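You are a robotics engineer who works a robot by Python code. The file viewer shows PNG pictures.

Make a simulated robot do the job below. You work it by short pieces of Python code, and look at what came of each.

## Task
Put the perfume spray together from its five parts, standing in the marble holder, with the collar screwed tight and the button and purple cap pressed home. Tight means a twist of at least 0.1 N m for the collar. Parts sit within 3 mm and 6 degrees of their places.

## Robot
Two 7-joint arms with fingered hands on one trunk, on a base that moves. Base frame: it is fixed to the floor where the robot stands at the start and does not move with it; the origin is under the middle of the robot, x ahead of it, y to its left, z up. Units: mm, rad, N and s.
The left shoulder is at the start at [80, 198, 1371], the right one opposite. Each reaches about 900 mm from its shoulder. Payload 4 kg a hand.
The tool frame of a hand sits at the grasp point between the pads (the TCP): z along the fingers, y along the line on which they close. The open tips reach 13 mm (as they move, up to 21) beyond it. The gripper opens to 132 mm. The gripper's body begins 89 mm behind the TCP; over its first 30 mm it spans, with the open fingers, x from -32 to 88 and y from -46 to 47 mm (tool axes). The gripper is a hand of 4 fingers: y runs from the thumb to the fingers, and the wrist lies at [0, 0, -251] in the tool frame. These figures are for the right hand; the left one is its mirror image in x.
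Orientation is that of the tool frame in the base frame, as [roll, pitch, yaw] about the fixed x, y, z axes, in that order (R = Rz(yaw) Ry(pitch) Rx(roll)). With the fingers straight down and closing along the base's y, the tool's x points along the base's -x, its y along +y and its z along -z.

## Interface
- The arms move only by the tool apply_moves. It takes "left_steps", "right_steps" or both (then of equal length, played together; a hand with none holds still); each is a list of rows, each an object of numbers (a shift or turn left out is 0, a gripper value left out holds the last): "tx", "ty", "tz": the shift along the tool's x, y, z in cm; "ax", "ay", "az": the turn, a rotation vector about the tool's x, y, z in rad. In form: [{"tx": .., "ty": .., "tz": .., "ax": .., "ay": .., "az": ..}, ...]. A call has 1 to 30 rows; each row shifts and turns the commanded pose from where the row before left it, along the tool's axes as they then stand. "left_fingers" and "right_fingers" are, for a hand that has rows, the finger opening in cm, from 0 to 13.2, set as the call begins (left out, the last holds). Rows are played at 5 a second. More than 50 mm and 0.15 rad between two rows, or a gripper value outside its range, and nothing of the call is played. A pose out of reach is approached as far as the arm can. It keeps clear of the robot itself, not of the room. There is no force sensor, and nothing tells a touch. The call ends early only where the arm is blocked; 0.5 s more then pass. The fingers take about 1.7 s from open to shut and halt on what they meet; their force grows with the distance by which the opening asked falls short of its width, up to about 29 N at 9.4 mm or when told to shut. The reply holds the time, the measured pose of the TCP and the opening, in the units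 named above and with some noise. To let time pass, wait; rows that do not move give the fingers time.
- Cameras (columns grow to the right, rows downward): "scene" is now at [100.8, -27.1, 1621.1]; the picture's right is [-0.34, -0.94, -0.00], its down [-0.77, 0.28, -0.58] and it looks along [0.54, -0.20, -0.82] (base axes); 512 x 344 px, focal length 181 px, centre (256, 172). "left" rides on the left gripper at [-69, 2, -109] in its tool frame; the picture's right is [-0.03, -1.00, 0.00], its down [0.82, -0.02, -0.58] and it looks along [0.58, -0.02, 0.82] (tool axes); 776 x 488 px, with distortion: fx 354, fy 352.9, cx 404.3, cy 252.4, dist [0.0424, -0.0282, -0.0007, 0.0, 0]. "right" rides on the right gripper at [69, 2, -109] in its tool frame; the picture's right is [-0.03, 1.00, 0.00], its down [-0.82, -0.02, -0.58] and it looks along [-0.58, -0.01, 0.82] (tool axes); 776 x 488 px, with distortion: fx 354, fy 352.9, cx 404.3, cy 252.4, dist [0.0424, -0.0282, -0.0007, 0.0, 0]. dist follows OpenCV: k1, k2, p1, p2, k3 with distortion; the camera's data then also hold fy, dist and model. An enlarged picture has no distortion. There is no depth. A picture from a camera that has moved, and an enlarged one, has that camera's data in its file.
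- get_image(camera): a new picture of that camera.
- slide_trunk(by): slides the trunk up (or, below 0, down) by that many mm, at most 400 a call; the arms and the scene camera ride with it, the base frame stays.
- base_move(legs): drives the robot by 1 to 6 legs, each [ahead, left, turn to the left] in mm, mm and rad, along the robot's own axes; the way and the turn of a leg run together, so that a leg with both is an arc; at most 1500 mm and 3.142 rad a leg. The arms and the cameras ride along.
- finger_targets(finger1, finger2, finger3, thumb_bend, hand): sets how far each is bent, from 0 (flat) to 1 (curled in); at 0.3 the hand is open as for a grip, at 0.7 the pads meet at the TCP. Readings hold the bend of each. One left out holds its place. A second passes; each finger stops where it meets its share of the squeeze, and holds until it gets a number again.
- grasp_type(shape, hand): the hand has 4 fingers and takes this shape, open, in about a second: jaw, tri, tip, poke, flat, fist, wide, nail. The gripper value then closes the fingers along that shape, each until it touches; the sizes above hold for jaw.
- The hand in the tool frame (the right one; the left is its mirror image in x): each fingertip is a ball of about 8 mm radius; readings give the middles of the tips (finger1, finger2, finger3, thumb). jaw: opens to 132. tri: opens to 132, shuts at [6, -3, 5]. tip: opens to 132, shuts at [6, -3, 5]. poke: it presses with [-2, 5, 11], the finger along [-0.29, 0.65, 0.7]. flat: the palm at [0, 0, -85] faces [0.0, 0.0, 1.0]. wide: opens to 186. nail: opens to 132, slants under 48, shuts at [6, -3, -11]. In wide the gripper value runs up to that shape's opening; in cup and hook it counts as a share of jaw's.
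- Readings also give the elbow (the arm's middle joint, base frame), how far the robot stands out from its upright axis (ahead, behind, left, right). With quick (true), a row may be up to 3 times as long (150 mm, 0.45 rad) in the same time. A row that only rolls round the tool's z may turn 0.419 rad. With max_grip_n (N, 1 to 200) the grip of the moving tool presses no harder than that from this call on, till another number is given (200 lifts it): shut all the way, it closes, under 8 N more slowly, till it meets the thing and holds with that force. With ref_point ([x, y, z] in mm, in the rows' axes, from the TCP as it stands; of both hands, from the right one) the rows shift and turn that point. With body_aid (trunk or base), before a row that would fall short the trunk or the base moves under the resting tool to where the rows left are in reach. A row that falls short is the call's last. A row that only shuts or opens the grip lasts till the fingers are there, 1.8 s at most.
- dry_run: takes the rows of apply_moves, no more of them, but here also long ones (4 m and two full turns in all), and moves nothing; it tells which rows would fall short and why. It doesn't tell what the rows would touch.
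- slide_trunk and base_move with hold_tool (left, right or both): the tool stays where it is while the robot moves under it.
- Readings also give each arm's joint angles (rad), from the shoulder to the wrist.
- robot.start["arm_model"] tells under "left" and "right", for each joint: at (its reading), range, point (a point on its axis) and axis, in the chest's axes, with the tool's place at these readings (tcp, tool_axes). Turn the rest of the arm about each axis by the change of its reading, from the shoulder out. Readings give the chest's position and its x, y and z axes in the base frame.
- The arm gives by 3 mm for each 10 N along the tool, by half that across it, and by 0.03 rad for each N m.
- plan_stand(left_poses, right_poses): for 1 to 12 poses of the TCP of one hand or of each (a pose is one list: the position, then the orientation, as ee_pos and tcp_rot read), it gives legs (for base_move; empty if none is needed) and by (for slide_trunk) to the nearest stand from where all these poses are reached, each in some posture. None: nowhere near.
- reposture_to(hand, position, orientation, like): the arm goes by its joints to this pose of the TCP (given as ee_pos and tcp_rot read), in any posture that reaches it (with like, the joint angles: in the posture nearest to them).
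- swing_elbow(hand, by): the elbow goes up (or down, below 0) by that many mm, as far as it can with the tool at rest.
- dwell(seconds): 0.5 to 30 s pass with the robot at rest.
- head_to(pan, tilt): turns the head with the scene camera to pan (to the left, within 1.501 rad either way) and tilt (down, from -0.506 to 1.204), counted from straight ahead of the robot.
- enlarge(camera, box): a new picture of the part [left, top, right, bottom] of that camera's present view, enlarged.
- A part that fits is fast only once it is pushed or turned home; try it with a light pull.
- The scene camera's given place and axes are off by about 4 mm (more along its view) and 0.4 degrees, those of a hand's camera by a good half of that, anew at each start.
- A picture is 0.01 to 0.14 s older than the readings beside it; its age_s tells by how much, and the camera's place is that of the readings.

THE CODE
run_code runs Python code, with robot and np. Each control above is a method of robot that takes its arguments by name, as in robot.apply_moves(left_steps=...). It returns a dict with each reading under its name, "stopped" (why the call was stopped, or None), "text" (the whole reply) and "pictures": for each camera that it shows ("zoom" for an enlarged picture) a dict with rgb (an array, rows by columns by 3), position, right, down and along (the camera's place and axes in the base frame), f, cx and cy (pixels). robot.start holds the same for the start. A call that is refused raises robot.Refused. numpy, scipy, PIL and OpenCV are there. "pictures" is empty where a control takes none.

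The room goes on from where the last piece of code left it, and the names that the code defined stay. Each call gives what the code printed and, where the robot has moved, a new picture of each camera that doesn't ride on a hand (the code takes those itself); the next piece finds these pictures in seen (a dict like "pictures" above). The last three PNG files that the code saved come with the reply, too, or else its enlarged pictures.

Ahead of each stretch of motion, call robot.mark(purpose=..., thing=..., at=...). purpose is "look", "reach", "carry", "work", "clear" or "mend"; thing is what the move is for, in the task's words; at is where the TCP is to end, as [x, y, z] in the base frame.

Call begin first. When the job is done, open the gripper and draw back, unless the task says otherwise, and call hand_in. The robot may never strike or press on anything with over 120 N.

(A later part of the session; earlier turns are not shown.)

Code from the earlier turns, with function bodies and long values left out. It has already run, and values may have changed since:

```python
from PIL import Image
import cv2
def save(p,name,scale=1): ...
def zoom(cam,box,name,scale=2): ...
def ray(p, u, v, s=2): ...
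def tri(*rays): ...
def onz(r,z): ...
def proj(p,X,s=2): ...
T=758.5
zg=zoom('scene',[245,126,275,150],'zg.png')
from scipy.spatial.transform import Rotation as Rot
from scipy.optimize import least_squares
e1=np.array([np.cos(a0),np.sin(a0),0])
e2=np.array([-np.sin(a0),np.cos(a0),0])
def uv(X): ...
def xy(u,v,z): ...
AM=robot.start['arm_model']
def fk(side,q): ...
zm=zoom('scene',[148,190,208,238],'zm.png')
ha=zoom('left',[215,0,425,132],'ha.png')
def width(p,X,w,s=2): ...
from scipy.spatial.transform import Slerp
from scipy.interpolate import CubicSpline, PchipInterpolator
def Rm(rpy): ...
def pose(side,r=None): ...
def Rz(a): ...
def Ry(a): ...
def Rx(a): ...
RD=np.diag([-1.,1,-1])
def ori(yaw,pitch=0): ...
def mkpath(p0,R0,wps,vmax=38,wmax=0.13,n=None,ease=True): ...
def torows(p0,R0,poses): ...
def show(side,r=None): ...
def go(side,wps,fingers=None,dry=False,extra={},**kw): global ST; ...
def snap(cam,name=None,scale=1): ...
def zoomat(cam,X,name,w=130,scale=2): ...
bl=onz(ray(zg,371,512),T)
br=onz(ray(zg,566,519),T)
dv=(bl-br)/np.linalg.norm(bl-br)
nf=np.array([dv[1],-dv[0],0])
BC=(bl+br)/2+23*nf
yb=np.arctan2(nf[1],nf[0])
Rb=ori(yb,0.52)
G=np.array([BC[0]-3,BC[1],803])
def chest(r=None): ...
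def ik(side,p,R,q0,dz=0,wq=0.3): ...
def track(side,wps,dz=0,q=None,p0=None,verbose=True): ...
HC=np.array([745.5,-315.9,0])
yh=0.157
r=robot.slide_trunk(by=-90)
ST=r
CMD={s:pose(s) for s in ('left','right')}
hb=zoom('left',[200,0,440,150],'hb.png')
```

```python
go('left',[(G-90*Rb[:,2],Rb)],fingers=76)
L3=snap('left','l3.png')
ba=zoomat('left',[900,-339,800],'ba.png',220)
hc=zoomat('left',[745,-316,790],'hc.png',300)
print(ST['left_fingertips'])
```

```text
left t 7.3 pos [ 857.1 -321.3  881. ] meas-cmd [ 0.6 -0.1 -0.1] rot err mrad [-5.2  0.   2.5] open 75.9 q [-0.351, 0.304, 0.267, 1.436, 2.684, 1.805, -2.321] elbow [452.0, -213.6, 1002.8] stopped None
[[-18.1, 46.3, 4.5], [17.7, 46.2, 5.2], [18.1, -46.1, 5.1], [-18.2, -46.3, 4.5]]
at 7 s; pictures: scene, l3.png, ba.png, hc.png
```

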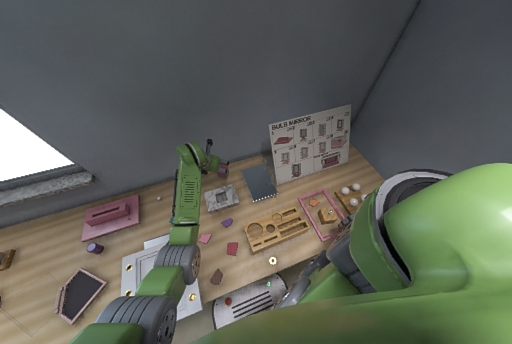

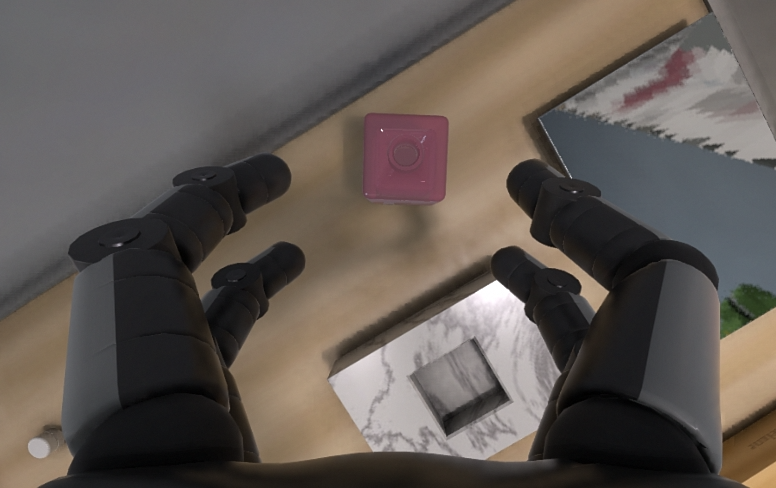

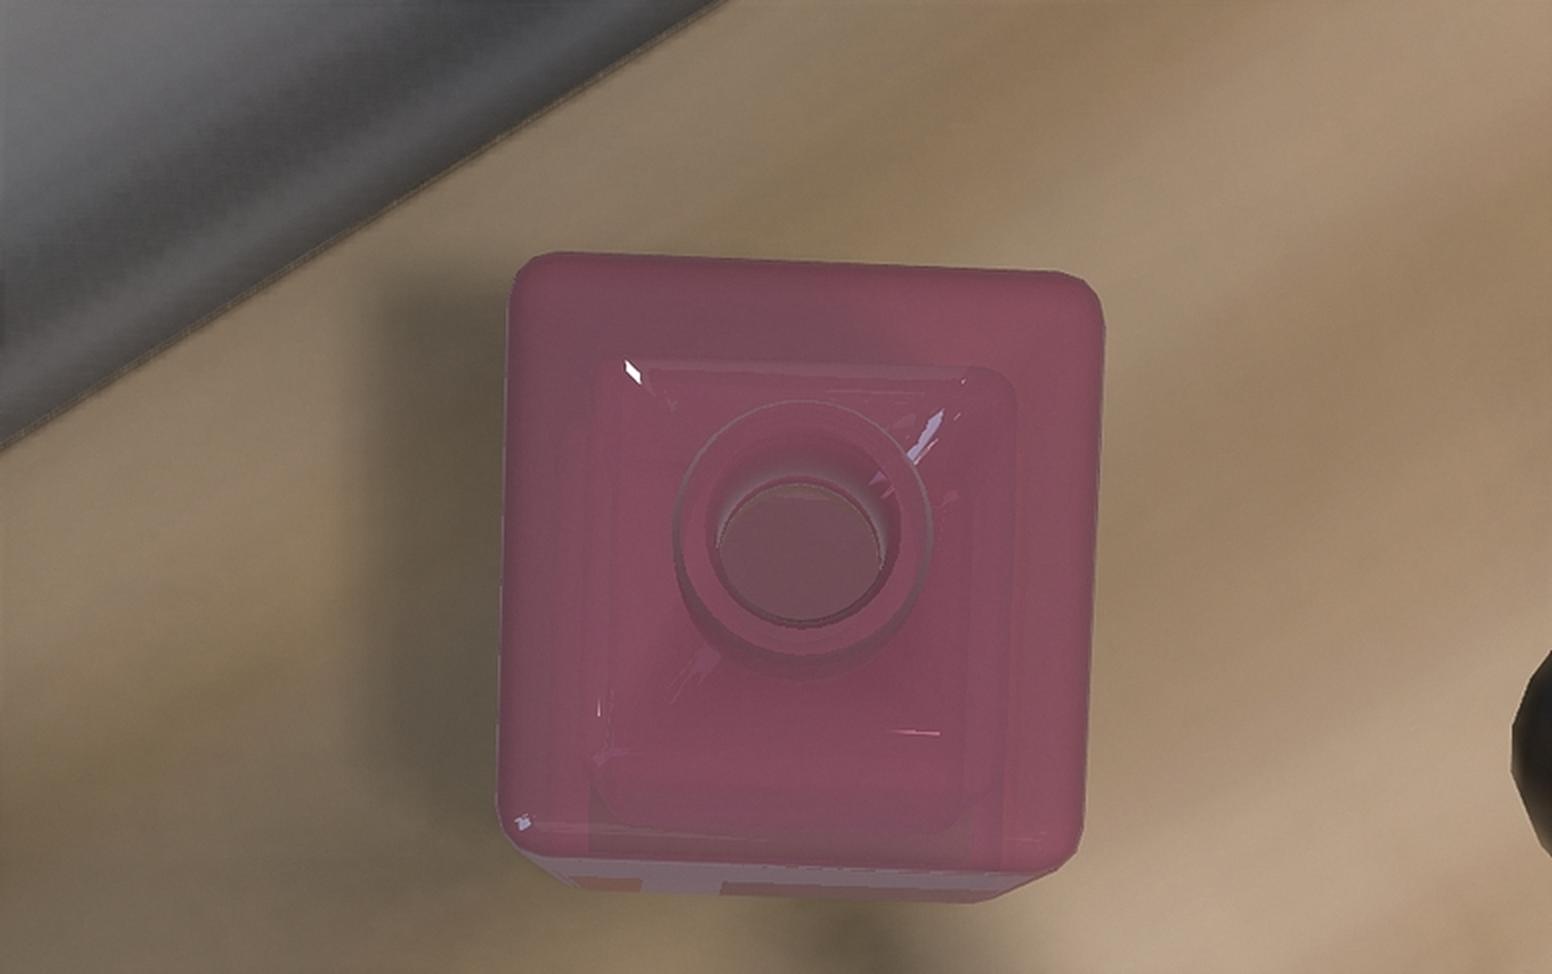

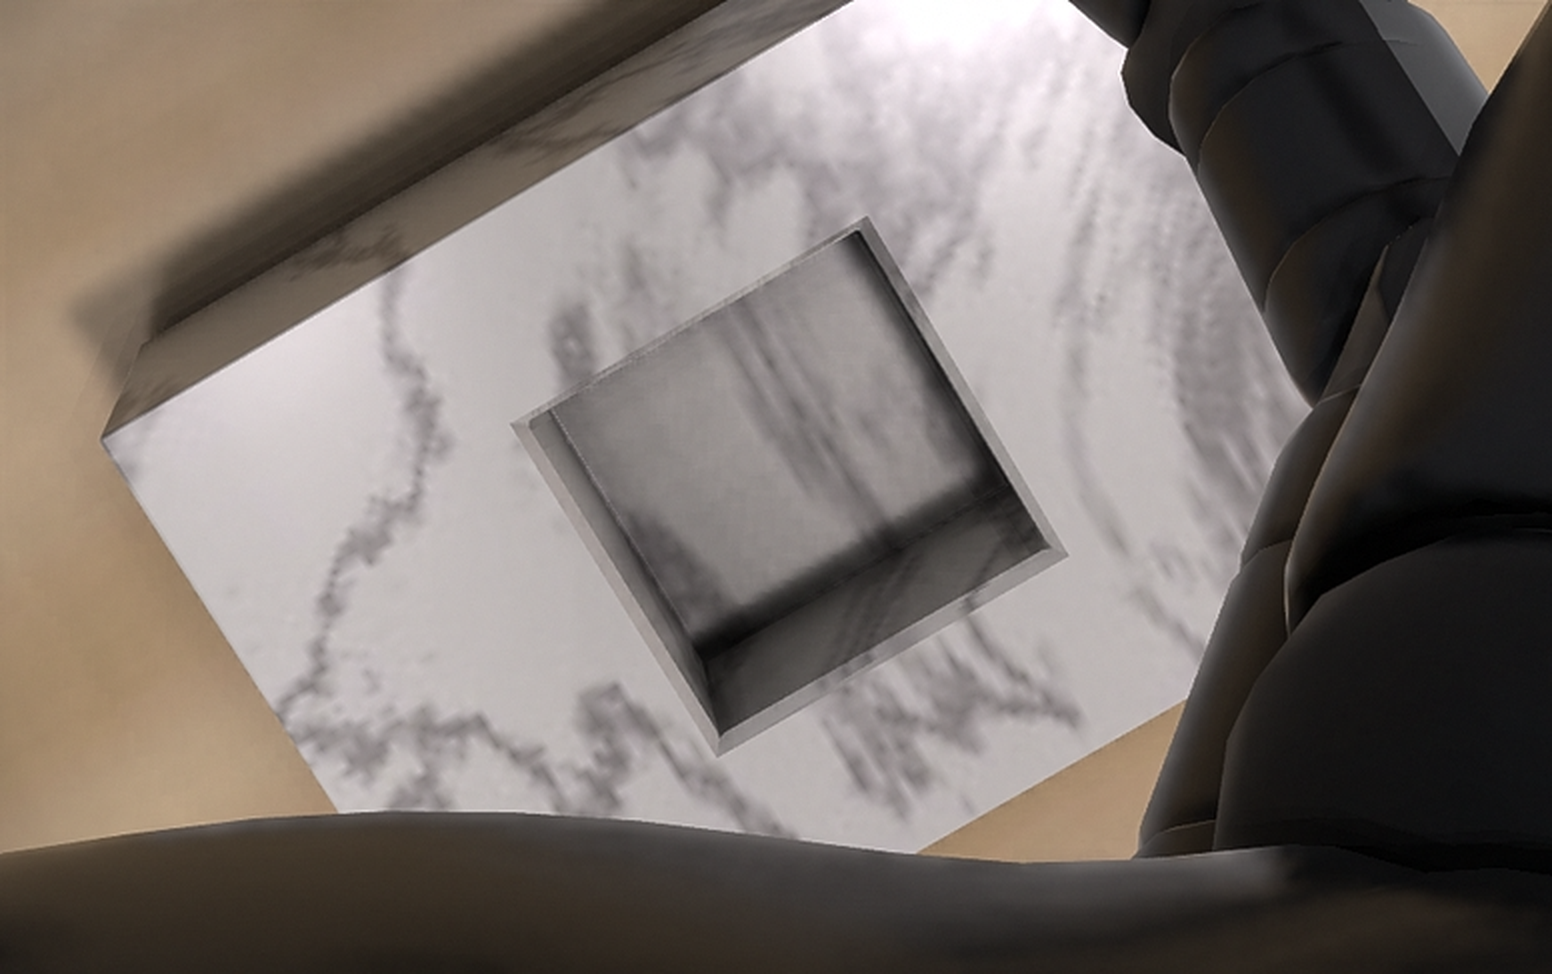

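```python
print('neck',tri(ray(ba,803,529),ray(zg,476,222)))
for z in (812,): 
    c=[onz(ray(ba,*p),z) for p in [(508,330),(498,780),(1104,350),(1085,800),(600,252),(1020,269),(570,857),(1020,872)]]
    for x in c: print(x, (x-BC)@nf,(x-BC)@dv)
print('neck d',width(ba,[900,-339,828],257),'inner',width(ba,[900,-339,828],195),'bore',width(ba,[900,-339,818],165))
print('nl',tri(ray(hc,718,757),ray(hb,213,509),ray(ha,513,412)))
print('nr',tri(ray(hc,1069,555),ray(hb,854,528),ray(ha,1037,429)))
print('floor nl',tri(ray(hc,705,660),ray(hb,308,455),ray(ha,572,374)))
print('chamfer nl',tri(ray(hc,722,735),ray(hb,232,489),ray(ha,529,396)))
print('chamfer nr',tri(ray(hc,1048,547),ray(hb,836,503),ray(ha,1023,407)))
for z in (790,791.5):
    c=np.array([onz(ray(hc,*p),z) for p in [(718,757),(1069,555),(865,215),(510,424)]]); print(c,c.mean(0),np.linalg.norm(c-np.roll(c,1,0),axis=1))
    d=c[3]-c[0]+c[2]-c[1]; d2=c[0]-c[1]+c[3]-c[2]; print(np.arctan2(d[1],d[0]),np.arctan2(d2[1],d2[0])-np.pi/2)
bt=zoomat('left',[810.6,-26.8,765],'bt.png',130)
```

```text
neck (array([ 890.5, -335.4,  836.8]), [0.63, 0.63])
[ 916.4 -322.7  812. ] 8.262643775129975 20.856930665659835
[ 885.3 -309.1  812. ] -25.764585902883724 21.23170776483777
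[ 898.3 -364.8  812. ] 8.023667650321606 -24.90638838280422
[ 866.9 -351.1  812. ] -26.208185926230055 -24.582810116604232
[ 919.2 -331.5  812. ] 14.24152953720671 13.915992823001433
[ 906.3 -360.9  812. ] 13.880252353728832 -18.246972095039826
[ 877.7 -312.   812. ] -31.56519635795222 15.55729458861371
[ 863.6 -344.3  812. ] -31.903974240981658 -19.663346606427737
neck d 18.16799606858054 inner 13.785055382775118 bore 12.319146052631577
nl (array([ 716.8, -295.7,  791.4]), [0.78, 0.19, 0.8])
nr (array([ 724.7, -345.8,  791.2]), [0.89, 0.22, 0.85])
floor nl (array([ 718.4, -297. ,  773.4]), [0.97, 0.16, 0.87])
chamfer nl (array([ 718.3, -296.9,  790. ]), [0.97, 0.23, 0.86])
chamfer nr (array([ 726., -344.,  790.]), [0.69, 0.16, 0.69])
[[ 716.3 -296.3  790. ]
 [ 724.4 -346.7  790. ]
 [ 775.  -338.4  790. ]
 [ 766.8 -288.2  790. ]] [ 745.6 -317.4  790. ] [51.2 51.1 51.3 50.9]
0.1614929690785813 0.16097173912138185
[[ 717.3 -296.5  791.5]
 [ 725.3 -346.6  791.5]
 [ 775.6 -338.3  791.5]
 [ 767.4 -288.4  791.5]] [ 746.4 -317.4  791.5] [50.8 50.7 51.  50.6]
0.16149296907858138 0.16097173912138274
at 7 s; pictures: bt.png
```

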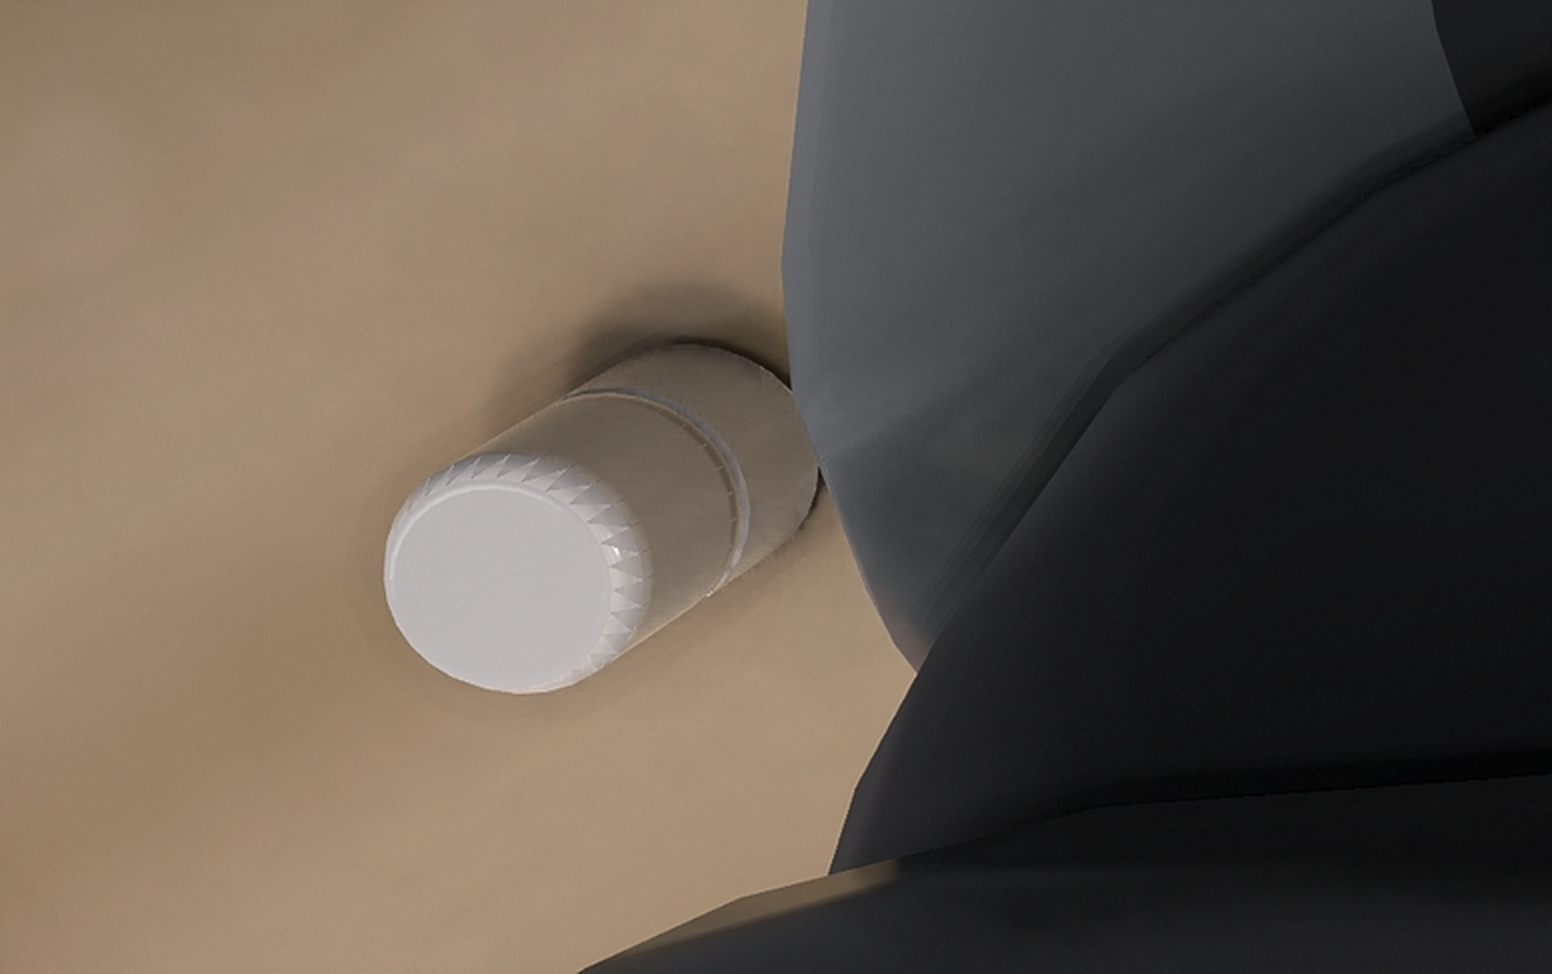

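```python
yb=-0.412; nf=np.array([np.cos(yb),np.sin(yb),0]); BC=np.array([891.7,-336.8,T])
Rb=ori(yb,0.52); G=BC-2.5*nf; G[2]=802.5
robot.mark(purpose='reach',thing='perfume bottle',at=G.tolist())
go('left',[(G-30*Rb[:,2],Rb),(G,Rb)],vmax=25)
L4=snap('left','l4.png')
bb=zoomat('left',[891.7,-336.8,815],'bb.png',330)
print(ST['left_fingertips'])
```

```text
left t 8.8 pos [ 892.  -335.   799.3] meas-cmd [ 2.6  0.8 -3.2] rot err mrad [17.2  3.3  4.6] open 80.7 q [-0.375, 0.456, 0.103, 1.164, 2.812, 1.442, -2.189] elbow [474.8, -223.1, 1013.7] stopped None
[[-18.1, 46.3, 4.5], [18.3, 45.9, 5.8], [18.1, -46.1, 5.1], [-18.2, -46.3, 4.5]]
at 9 s; pictures: scene, l4.png, bb.png
```

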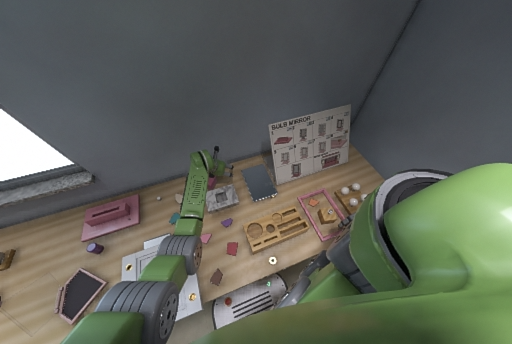

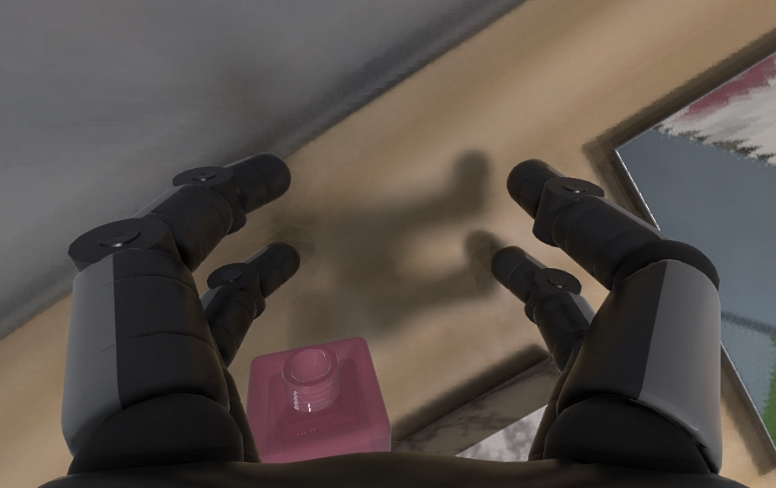

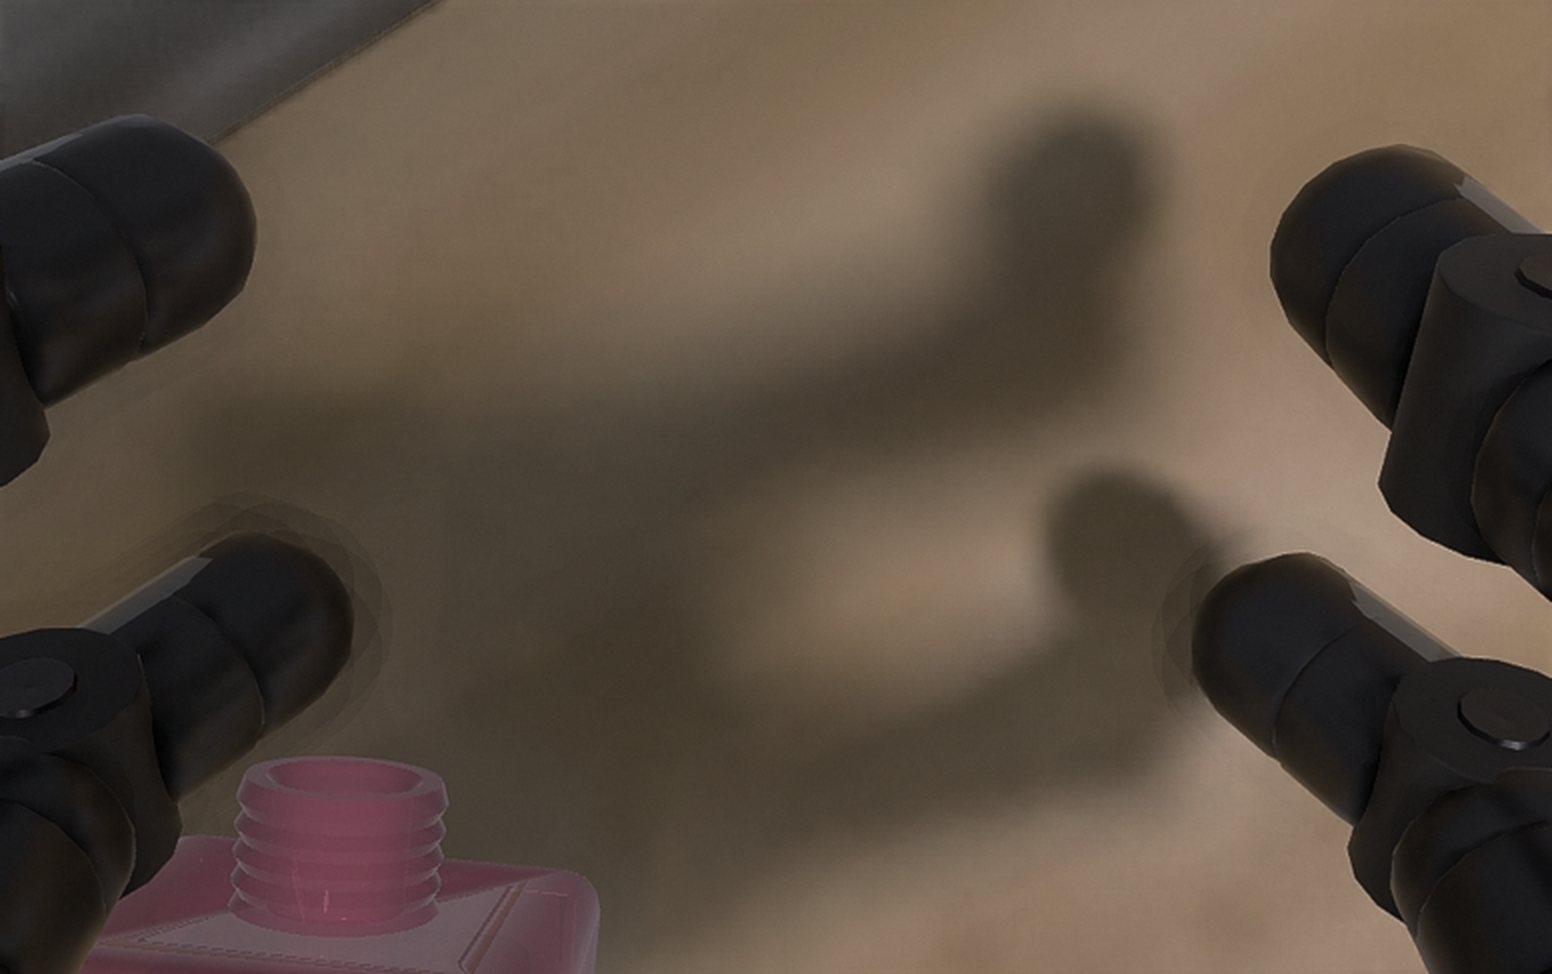

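```python
r=robot.get_image(camera='left'); L5=r['pictures']['left']; save(L5,'l5.png'); print(r['text'])
s5=zoom('scene',[180,140,270,220],'s5.png')
R5=snap('right','r5.png')
```

```text
taken
at 9 s; pictures: l5.png, s5.png, r5.png
```

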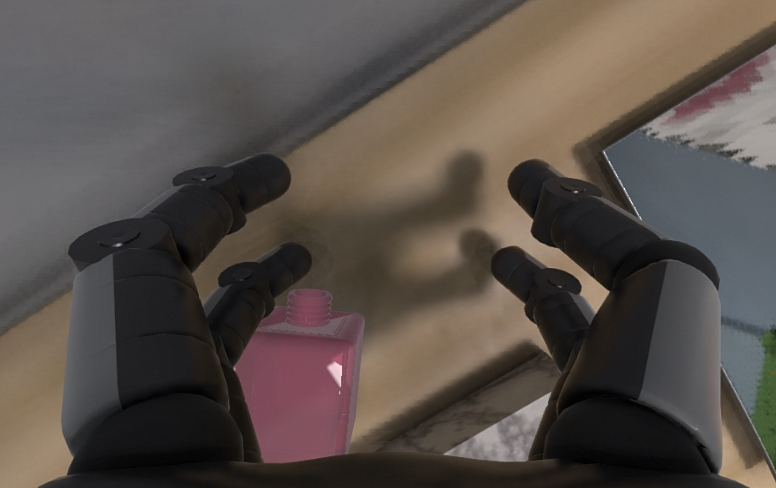

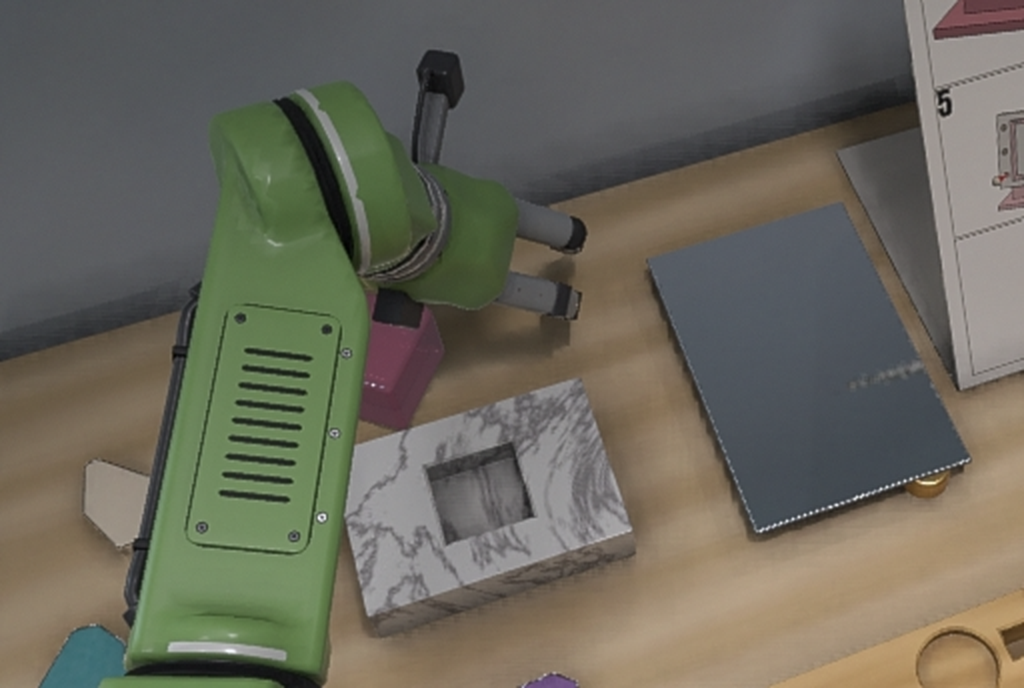

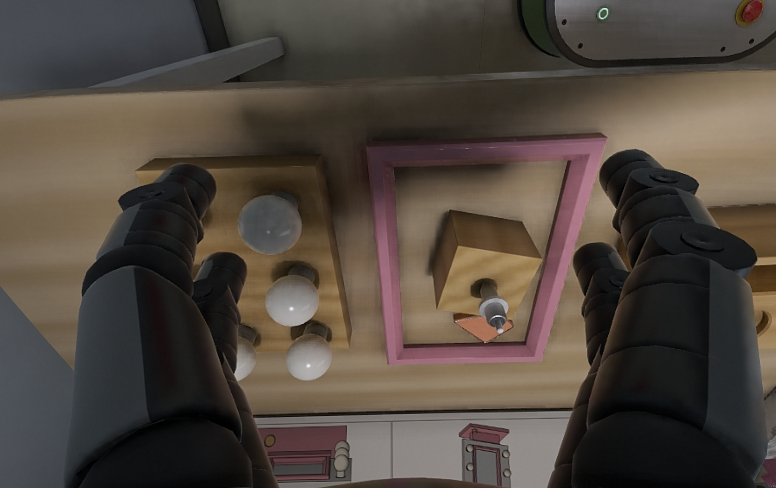

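```python
robot.mark(purpose='mend',thing='perfume bottle',at=G.tolist())
r=robot.dwell(seconds=0.5); ST=r; print(r['text']); show('left')
L6=snap('left','l6.png')
s6=zoom('scene',[195,160,245,200],'s6.png')
b6=zoom('left',[170,230,580,488],'b6.png')
print(uv(onz(ray(L3,330,112,1),T)),uv(onz(ray(L3,490,18,1),T)))
```

```text
time: 9.7
left_ee_pos: [891.3, -335.8, 801.6]
left_tcp_rot: [-3.137, 0.52, 2.732]
left_opening: 76.0
left_shape: jaw
left_bend: [0.47, 0.47, 0.47, 0.47]
left_fingertips: [[-18.1, 46.3, 4.5], [18.1, 44.2, 6.2], [18.1, -46.1, 5.1], [-18.2, -46.3, 4.5]]
left_joint angles: [-0.367, 0.454, 0.103, 1.169, 2.838, 1.438, -2.196]
left_elbow: [474.5, -219.3, 1010.3]
right_ee_pos: [491.6, -824.0, 881.6]
right_tcp_rot: [3.139, -0.002, -2.985]
right_opening: 131.9
right_shape: jaw
right_bend: [0.3, 0.3, 0.3, 0.3]
right_fingertips: [[17.6, 74.2, 5.6], [-17.6, 73.9, 4.9], [-18.0, -74.5, 5.3], [18.7, -74.2, 4.7]]
right_joint angles: [1.215, -0.757, 1.278, 1.494, 1.988, 2.707, -0.799]
right_elbow: [348.7, -570.1, 1035.3]
trunk travel left (down, up): [-691.0, 149.0]
robot x, y, heading: [235.0, -390.6, 0.156]
stands out: [706.0, 275.0, 284.0, 553.0]
chest position: [239.3, -390.4, 1286.0]
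chest axes: [[0.9876, 0.157, -0.0016], [-0.157, 0.9876, 0.0011], [0.0017, -0.0008, 1.0]]
head pan, tilt: [-0.353, 0.955]
left t 9.7 pos [ 891.3 -335.8  801.6] meas-cmd [ 1.9 -0.  -0.9] rot err mrad [-3.7  1.6  0.1] open 76.0 q [-0.367, 0.454, 0.103, 1.169, 2.838, 1.438, -2.196] elbow [474.5, -219.3, 1010.3] stopped None
[ 883.2 -457.2  758.5] [ 879.3 -580.6  758.5]
at 10 s; pictures: scene, l6.png, s6.png, b6.png
```

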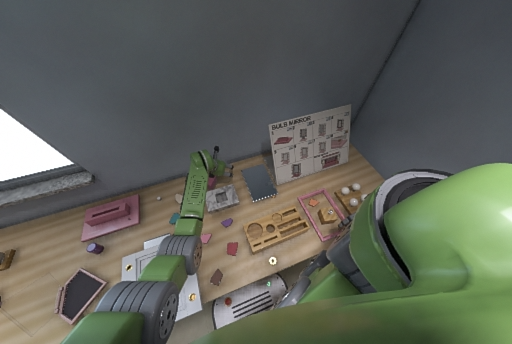

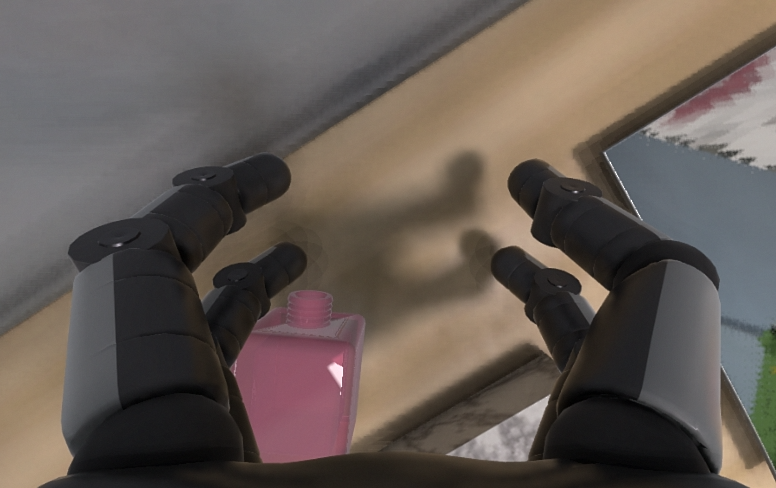

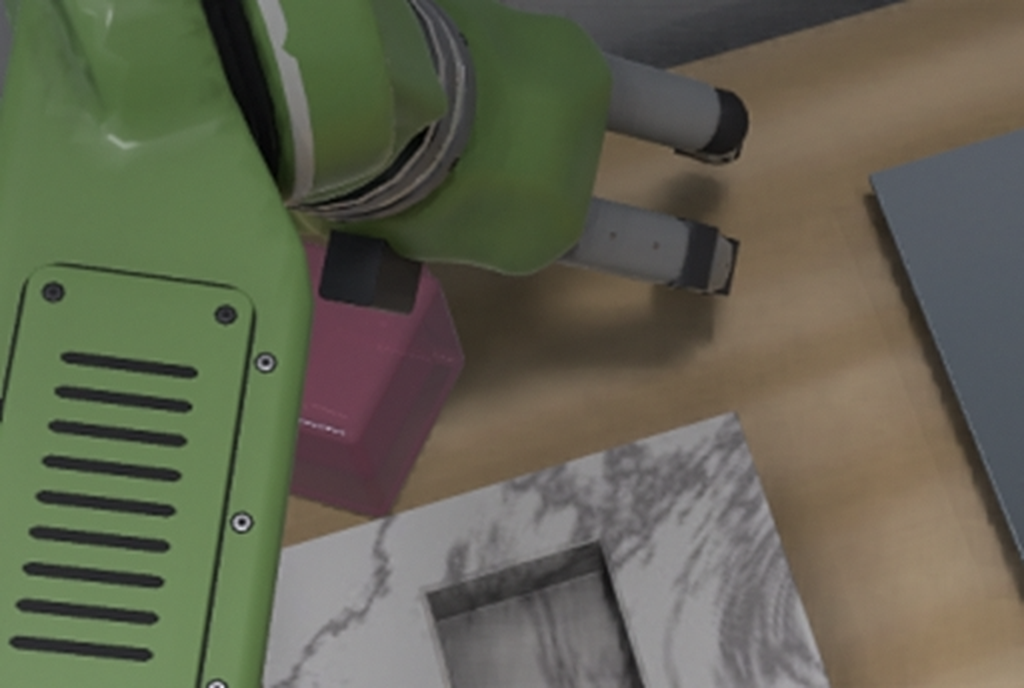

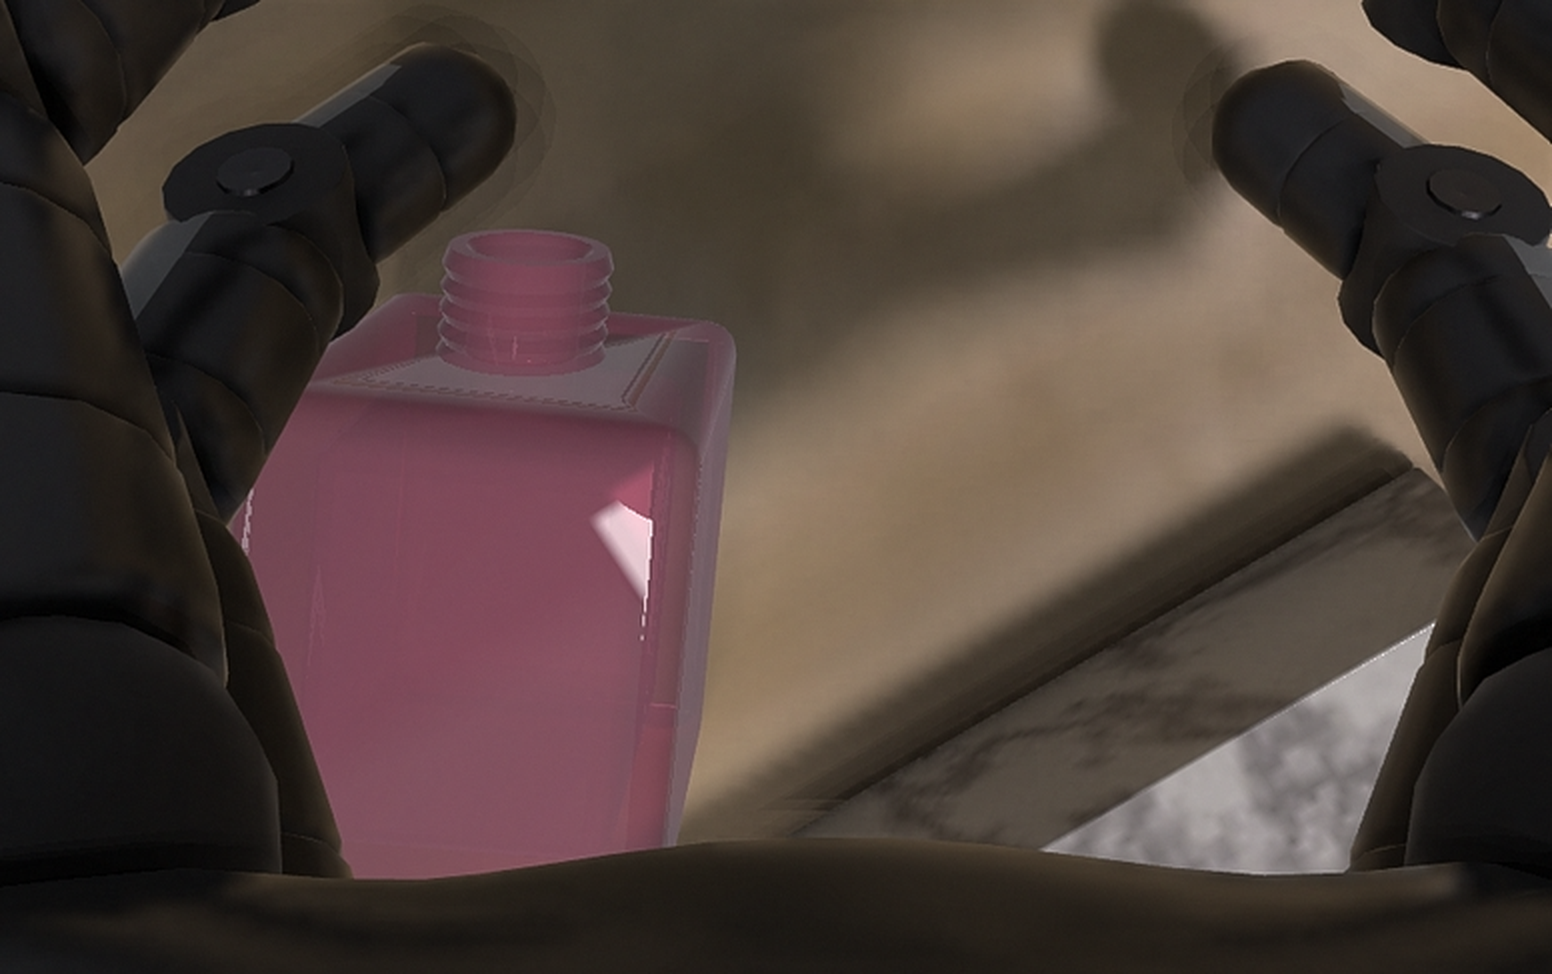

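```python
hw=22.0;HB=55.0;HN=70
def bpt(x,loc): return x[:3]+Rot.from_rotvec(x[3:6]).apply(loc)
# bottle frame: x away (was far), y left, z up
obs=[(b6,(528,248),(0,0,HN)),(b6,(732,335),(hw,-hw,HB)),(b6,(694,440),(-hw,-hw,HB)),(b6,(398,300),(hw,hw,HB)),(b6,(524,352),(0,0,HN-11)),
     (s6,(386,512),(hw,-hw,1)),(s6,(352,448),(-hw,-hw,1)),(s6,(461,358),(hw,-hw,HB)),(s6,(428,272),(-hw,-hw,HB))]
def res(x): return np.concatenate([(proj(p,bpt(x,l))-np.array(px))*(1 if p is b6 else 0.5) for p,px,l in obs])
x0=np.concatenate([[820,-280,780],Rot.from_matrix(Rz(-0.4)@Ry(0.9)).as_rotvec()])
s_=least_squares(res,x0); xb=s_.x; Rbot=Rot.from_rotvec(xb[3:]).as_matrix()
print(xb[:3],s_.fun); print(np.round(Rbot*100),'tilt',np.degrees(np.arccos(Rbot[2,2])))
for l in [(23,-23,0),(23,23,0),(23,-23,56),(23,23,56),(-23,23,56),(-23,-23,56),(0,0,HN)]: print(l,bpt(xb,l))
p,R=pose('left')
for f in ST['left_fingertips']: print('tip',p+R@np.array(f),'in bottle',Rbot.T@(p+R@np.array(f)-xb[:3]))
P0=np.array([856.5,-321.2,881.1])
for pp,RR in mkpath(P0,ori(-0.4019,0.52),[(G-30*Rb[:,2],Rb),(G,Rb)],vmax=25): print(pp, ' '.join('%.2f'%x for x in ik('left',pp,RR,ST['left_joint angles'])[0]))
```

```text
[ 819.9 -258.2  782.9] [  1.9  -7.7   1.3   1.6  -3.8  11.   -4.2  10.2  -0.5 -15.9   5.2   6.
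   7.3  -3.7   5.2   7.1   8.8   6.8]
[[  -3.   45.   89.]
 [   1.   89.  -45.]
 [-100.   -0.   -3.]] tilt 91.61008071222646
(23, -23, 0) [ 808.9 -278.5  760. ]
(23, 23, 0) [ 829.7 -237.5  759.9]
(23, -23, 56) [ 858.7 -303.9  758.4]
(23, 23, 56) [ 879.6 -262.9  758.3]
(-23, 23, 56) [ 880.8 -263.3  804.3]
(-23, -23, 56) [ 860.  -304.3  804.4]
(0, 0, 70) [ 882.3 -290.   780.9]
tip [ 926.3 -300.5  806.5] in bottle [-26.8  10.5 113.3]
tip [ 897.4 -290.3  787. ] in bottle [-6.5  6.6 83.5]
tip [ 860.8 -372.8  788.4] in bottle [ -7.7 -83.6  88.2]
tip [ 889.3 -385.4  806.9] in bottle [-27.1 -82.  118.8]
[ 859.9 -322.8  869.6] -0.36 0.32 0.26 1.39 2.71 1.75 -2.30
[ 868.  -326.4  847.1] -0.36 0.35 0.21 1.33 2.75 1.65 -2.27
[ 877.2 -330.5  825.4] -0.36 0.39 0.16 1.26 2.79 1.55 -2.24
[ 885.3 -334.   809.7] -0.37 0.44 0.12 1.19 2.82 1.47 -2.21
[ 889.4 -335.8  802.5] -0.37 0.46 0.10 1.16 2.84 1.43 -2.19
at 10 s; pictures: none, as the robot has not moved
```

```python
def topview(p,u0,u1,v0,v1,z,res=0.5,s=1):
    us=np.arange(u1,u0,-res); vs=np.arange(v1,v0,-res); U,V=np.meshgrid(us,vs,indexing='ij')
    X=U[...,None]*e1+V[...,None]*e2+np.array([0,0,z]); v=X-p['position']; d=v@p['along']; x=v@p['right']/d; y=v@p['down']/d
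    if p.get('dist') is not None:
        k1,k2,p1,p2,k3=p['dist']; r2=x*x+y*y; k=1+k1*r2+k2*r2*r2; k=np.where(r2<2.2,k,1e3); x=x*k;y=y*k
    im=cv2.remap(np.ascontiguousarray(p['rgb']).astype(np.uint8),(p['f']*x+p['cx']).astype(np.float32),(p.get('fy',p['f'])*y+p['cy']).astype(np.float32),cv2.INTER_CUBIC)
    for u in range(int(np.ceil(u0/50)*50),int(u1),50):
        yy=int((u1-u)/res); cv2.line(im,(0,yy),(im.shape[1],yy),(255,255,0),1); cv2.putText(im,str(u),(2,yy-2),0,0.5,(255,255,0),1)
    for vv in range(int(np.ceil(v0/50)*50),int(v1),50):
        xx=int((v1-vv)/res); cv2.line(im,(xx,0),(xx,im.shape[0]),(255,255,0),1); cv2.putText(im,str(vv),(xx+2,12),0,0.5,(255,255,0),1)
    return im
s7=zoom('scene',[140,150,280,270],'s7.png')
Image.fromarray(topview(s7,450,920,-650,-100,T+5)).save('tv.png')
for n,px in [('beige',(622,232)),('teal',(570,497))]: print(n,uv(onz(ray(zm,*px),T+8)))
print('bottle',uv(bpt(xb,(0,0,0))),uv(bpt(xb,(0,0,56))),'holder',uv(HC))
```

```text
beige [ 762.3 -249.4  766.5]
teal [ 670.9 -219.5  766.5]
bottle [ 766.  -390.1  782.9] [ 811.  -423.4  781.3] holder [ 683.1 -434.7    0. ]
at 10 s; pictures: s7.png, tv.png
```

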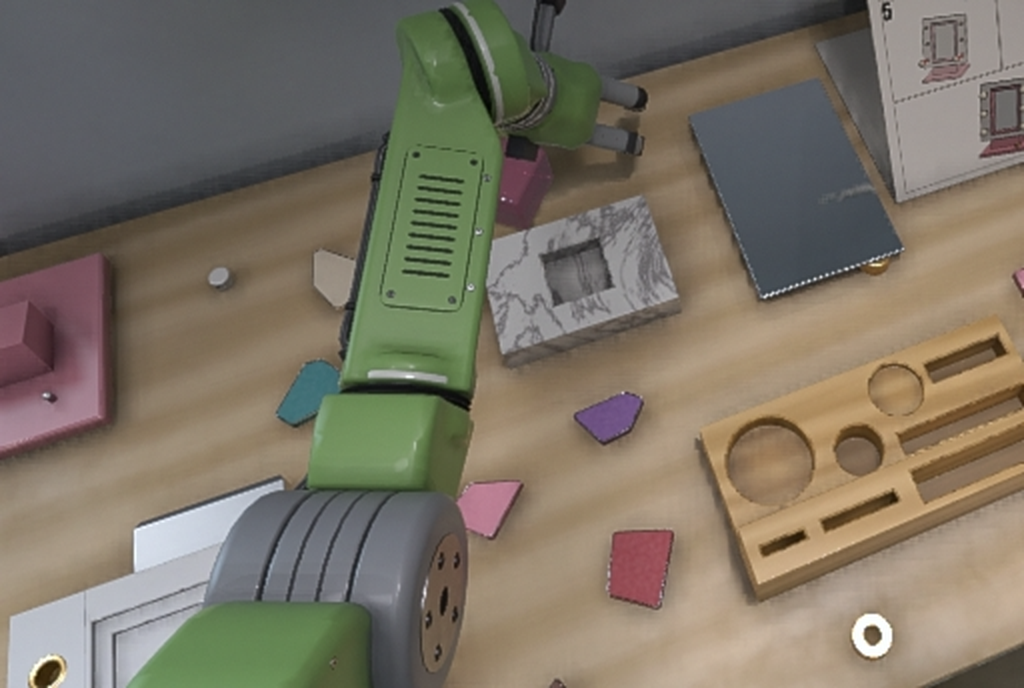

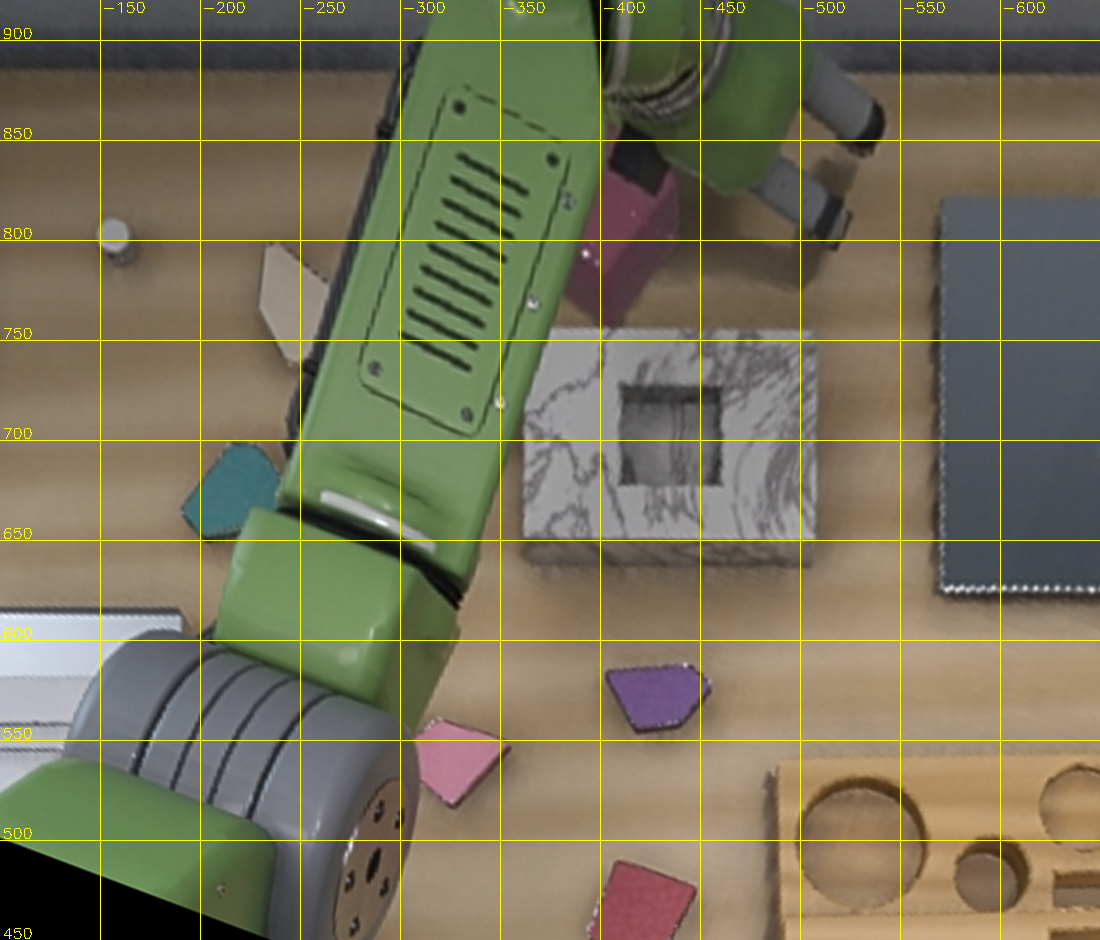

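```python
aa=np.arctan2(Rbot[1,2],Rbot[0,2]); BL=bpt(xb,(0,0,28)); print(aa,BL)
p0,R0_=CMD['left']
def oriL(yaw,pitch,roll=0): return ori(yaw,pitch)@Rz(roll)
W1=[(p0+[-4,0,45],Rb),(np.array([850,-295,885]),oriL(-0.43,0.35,-0.6)),(np.array([825,-275,895]),oriL(-0.45,0.15,-1.9)),(np.array([BL[0],BL[1],880]),oriL(aa,0.0,-np.pi))]
Pst=xy(675,-290,795); ast=yh-np.pi/2
W2=[(np.array([BL[0],BL[1],795]),oriL(aa,0,np.pi)),(np.array([BL[0],BL[1],830]),oriL(aa,0,np.pi)),(Pst+[0,0,20],oriL(ast,0,np.pi)),(Pst,oriL(ast,0,np.pi))]
W3=[(Pst+[0,0,-8],ori(ast+np.pi,0.84)),(Pst+[0,0,60],ori(ast+np.pi,0.84))]
Rend=oriL(yh,np.pi/2-0.84,np.pi)
mid=Slerp([0,1],Rot.from_matrix([W3[-1][1],Rend]))
W4=[(xy(675,-330,870),mid(0.33).as_matrix()),(xy(675,-380,870),mid(0.66).as_matrix()),(HC+[0,0,860],Rend),(HC+[0,0,815],Rend)]
print(Rot.from_matrix(W3[-1][1].T@Rend).magnitude())
q=track('left',W1+W2+W3+W4)
go('left',W1,dry=True)
```

```text
-0.47091343104180394 [ 844.8 -270.9  782.1]
2.0943951023931957
   left [ 885. -336.  848.] q -0.37 0.42 0.18 1.25 2.77 1.60 -2.25 err 0.0 elbow [ 475. -222. 1015.]
   left [ 850. -295.  885.] q -0.32 0.40 0.29 1.32 2.54 2.05 -1.91 err 0.0 elbow [ 483. -213. 1025.]
   left [ 825. -275.  895.] q -0.31 0.50 0.27 1.26 2.27 2.41 -0.87 err 0.0 elbow [ 505. -215. 1042.]
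   left [ 845. -271.  880.] q -0.32 0.77 0.05 1.05 2.25 2.38 0.37 err 0.0 elbow [ 546. -223. 1077.]
   left [ 845. -271.  795.] q -0.32 0.81 -0.09 0.89 2.49 1.97 0.61 err 0.0 elbow [ 542. -223. 1069.]
   left [ 845. -271.  830.] q -0.32 0.78 -0.02 0.97 2.40 2.14 0.52 err 0.0 elbow [ 542. -223. 1069.]
   left [ 714. -174.  815.] q -0.14 0.13 0.36 1.46 2.13 2.54 -0.87 err 0.0 elbow [ 417. -179.  988.]
   left [ 714. -174.  795.] q -0.14 0.14 0.30 1.46 2.21 2.43 -0.79 err 0.0 elbow [ 413. -179.  983.]
   left [ 714. -174.  787.] q -0.53 0.42 0.15 0.94 1.44 2.46 -0.53 err 0.0 elbow [ 461. -250. 1011.]
   left [ 714. -174.  855.] q -0.53 0.25 0.51 0.91 1.15 2.75 -0.90 err 0.0 elbow [ 457. -248. 1027.]
   left [ 720. -214.  870.] q -0.48 0.18 0.47 1.32 1.35 2.86 -0.50 err 0.0 elbow [ 438. -232. 1009.]
   left [ 729. -263.  870.] q -0.50 0.15 0.15 1.83 1.92 2.41 0.49 err 0.0 elbow [ 389. -219.  971.]
   left [ 746. -316.  860.] q -0.66 0.03 -0.02 1.99 2.20 1.69 1.65 err 0.0 elbow [ 324. -203.  951.]
   left [ 746. -316.  815.] q -0.66 0.03 -0.07 1.91 2.26 1.52 1.79 err 0.0 elbow [ 314. -197.  949.]
27 every row is in reach
left fingertips at the last pose, as now bent (base frame): [[808.0, -303.0, 875.0], [841.0, -319.0, 874.0], [882.0, -237.0, 875.0], [850.0, -221.0, 875.0]]
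at 10 s; pictures: scene
```

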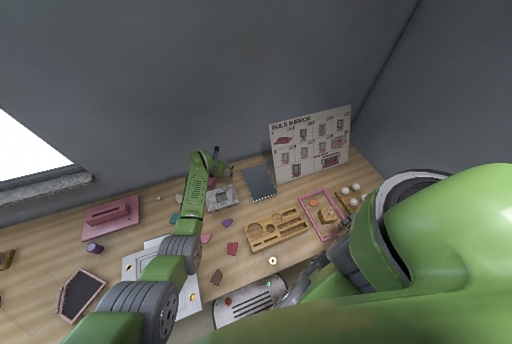

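```python
robot.mark(purpose='mend',thing='perfume bottle',at=[845,-271,795])
go('left',W1[:1],vmax=15)
b7=zoomat('left',BL,'b7.png',300)
go('left',W1[1:],fingers=68)
L8=snap('left','l8.png')
b8=zoomat('left',BL,'b8.png',260)
```

```text
left t 10.9 pos [ 885.6 -334.4  848.6] meas-cmd [0.2 1.4 1.1] rot err mrad [-3.7  1.6  2.1] open 76.0 q [-0.368, 0.415, 0.187, 1.262, 2.765, 1.614, -2.246] elbow [476.1, -220.7, 1012.0] stopped None
left t 16.4 pos [ 845.4 -270.4  879.7] meas-cmd [ 0.6  0.5 -0.3] rot err mrad [-1.9  2.1 -1.1] open 67.2 q [-0.314, 0.756, 0.072, 1.058, 2.225, 2.414, 0.335] elbow [547.2, -221.9, 1072.4] stopped None
at 16 s; pictures: scene, b7.png, l8.png, b8.png
```

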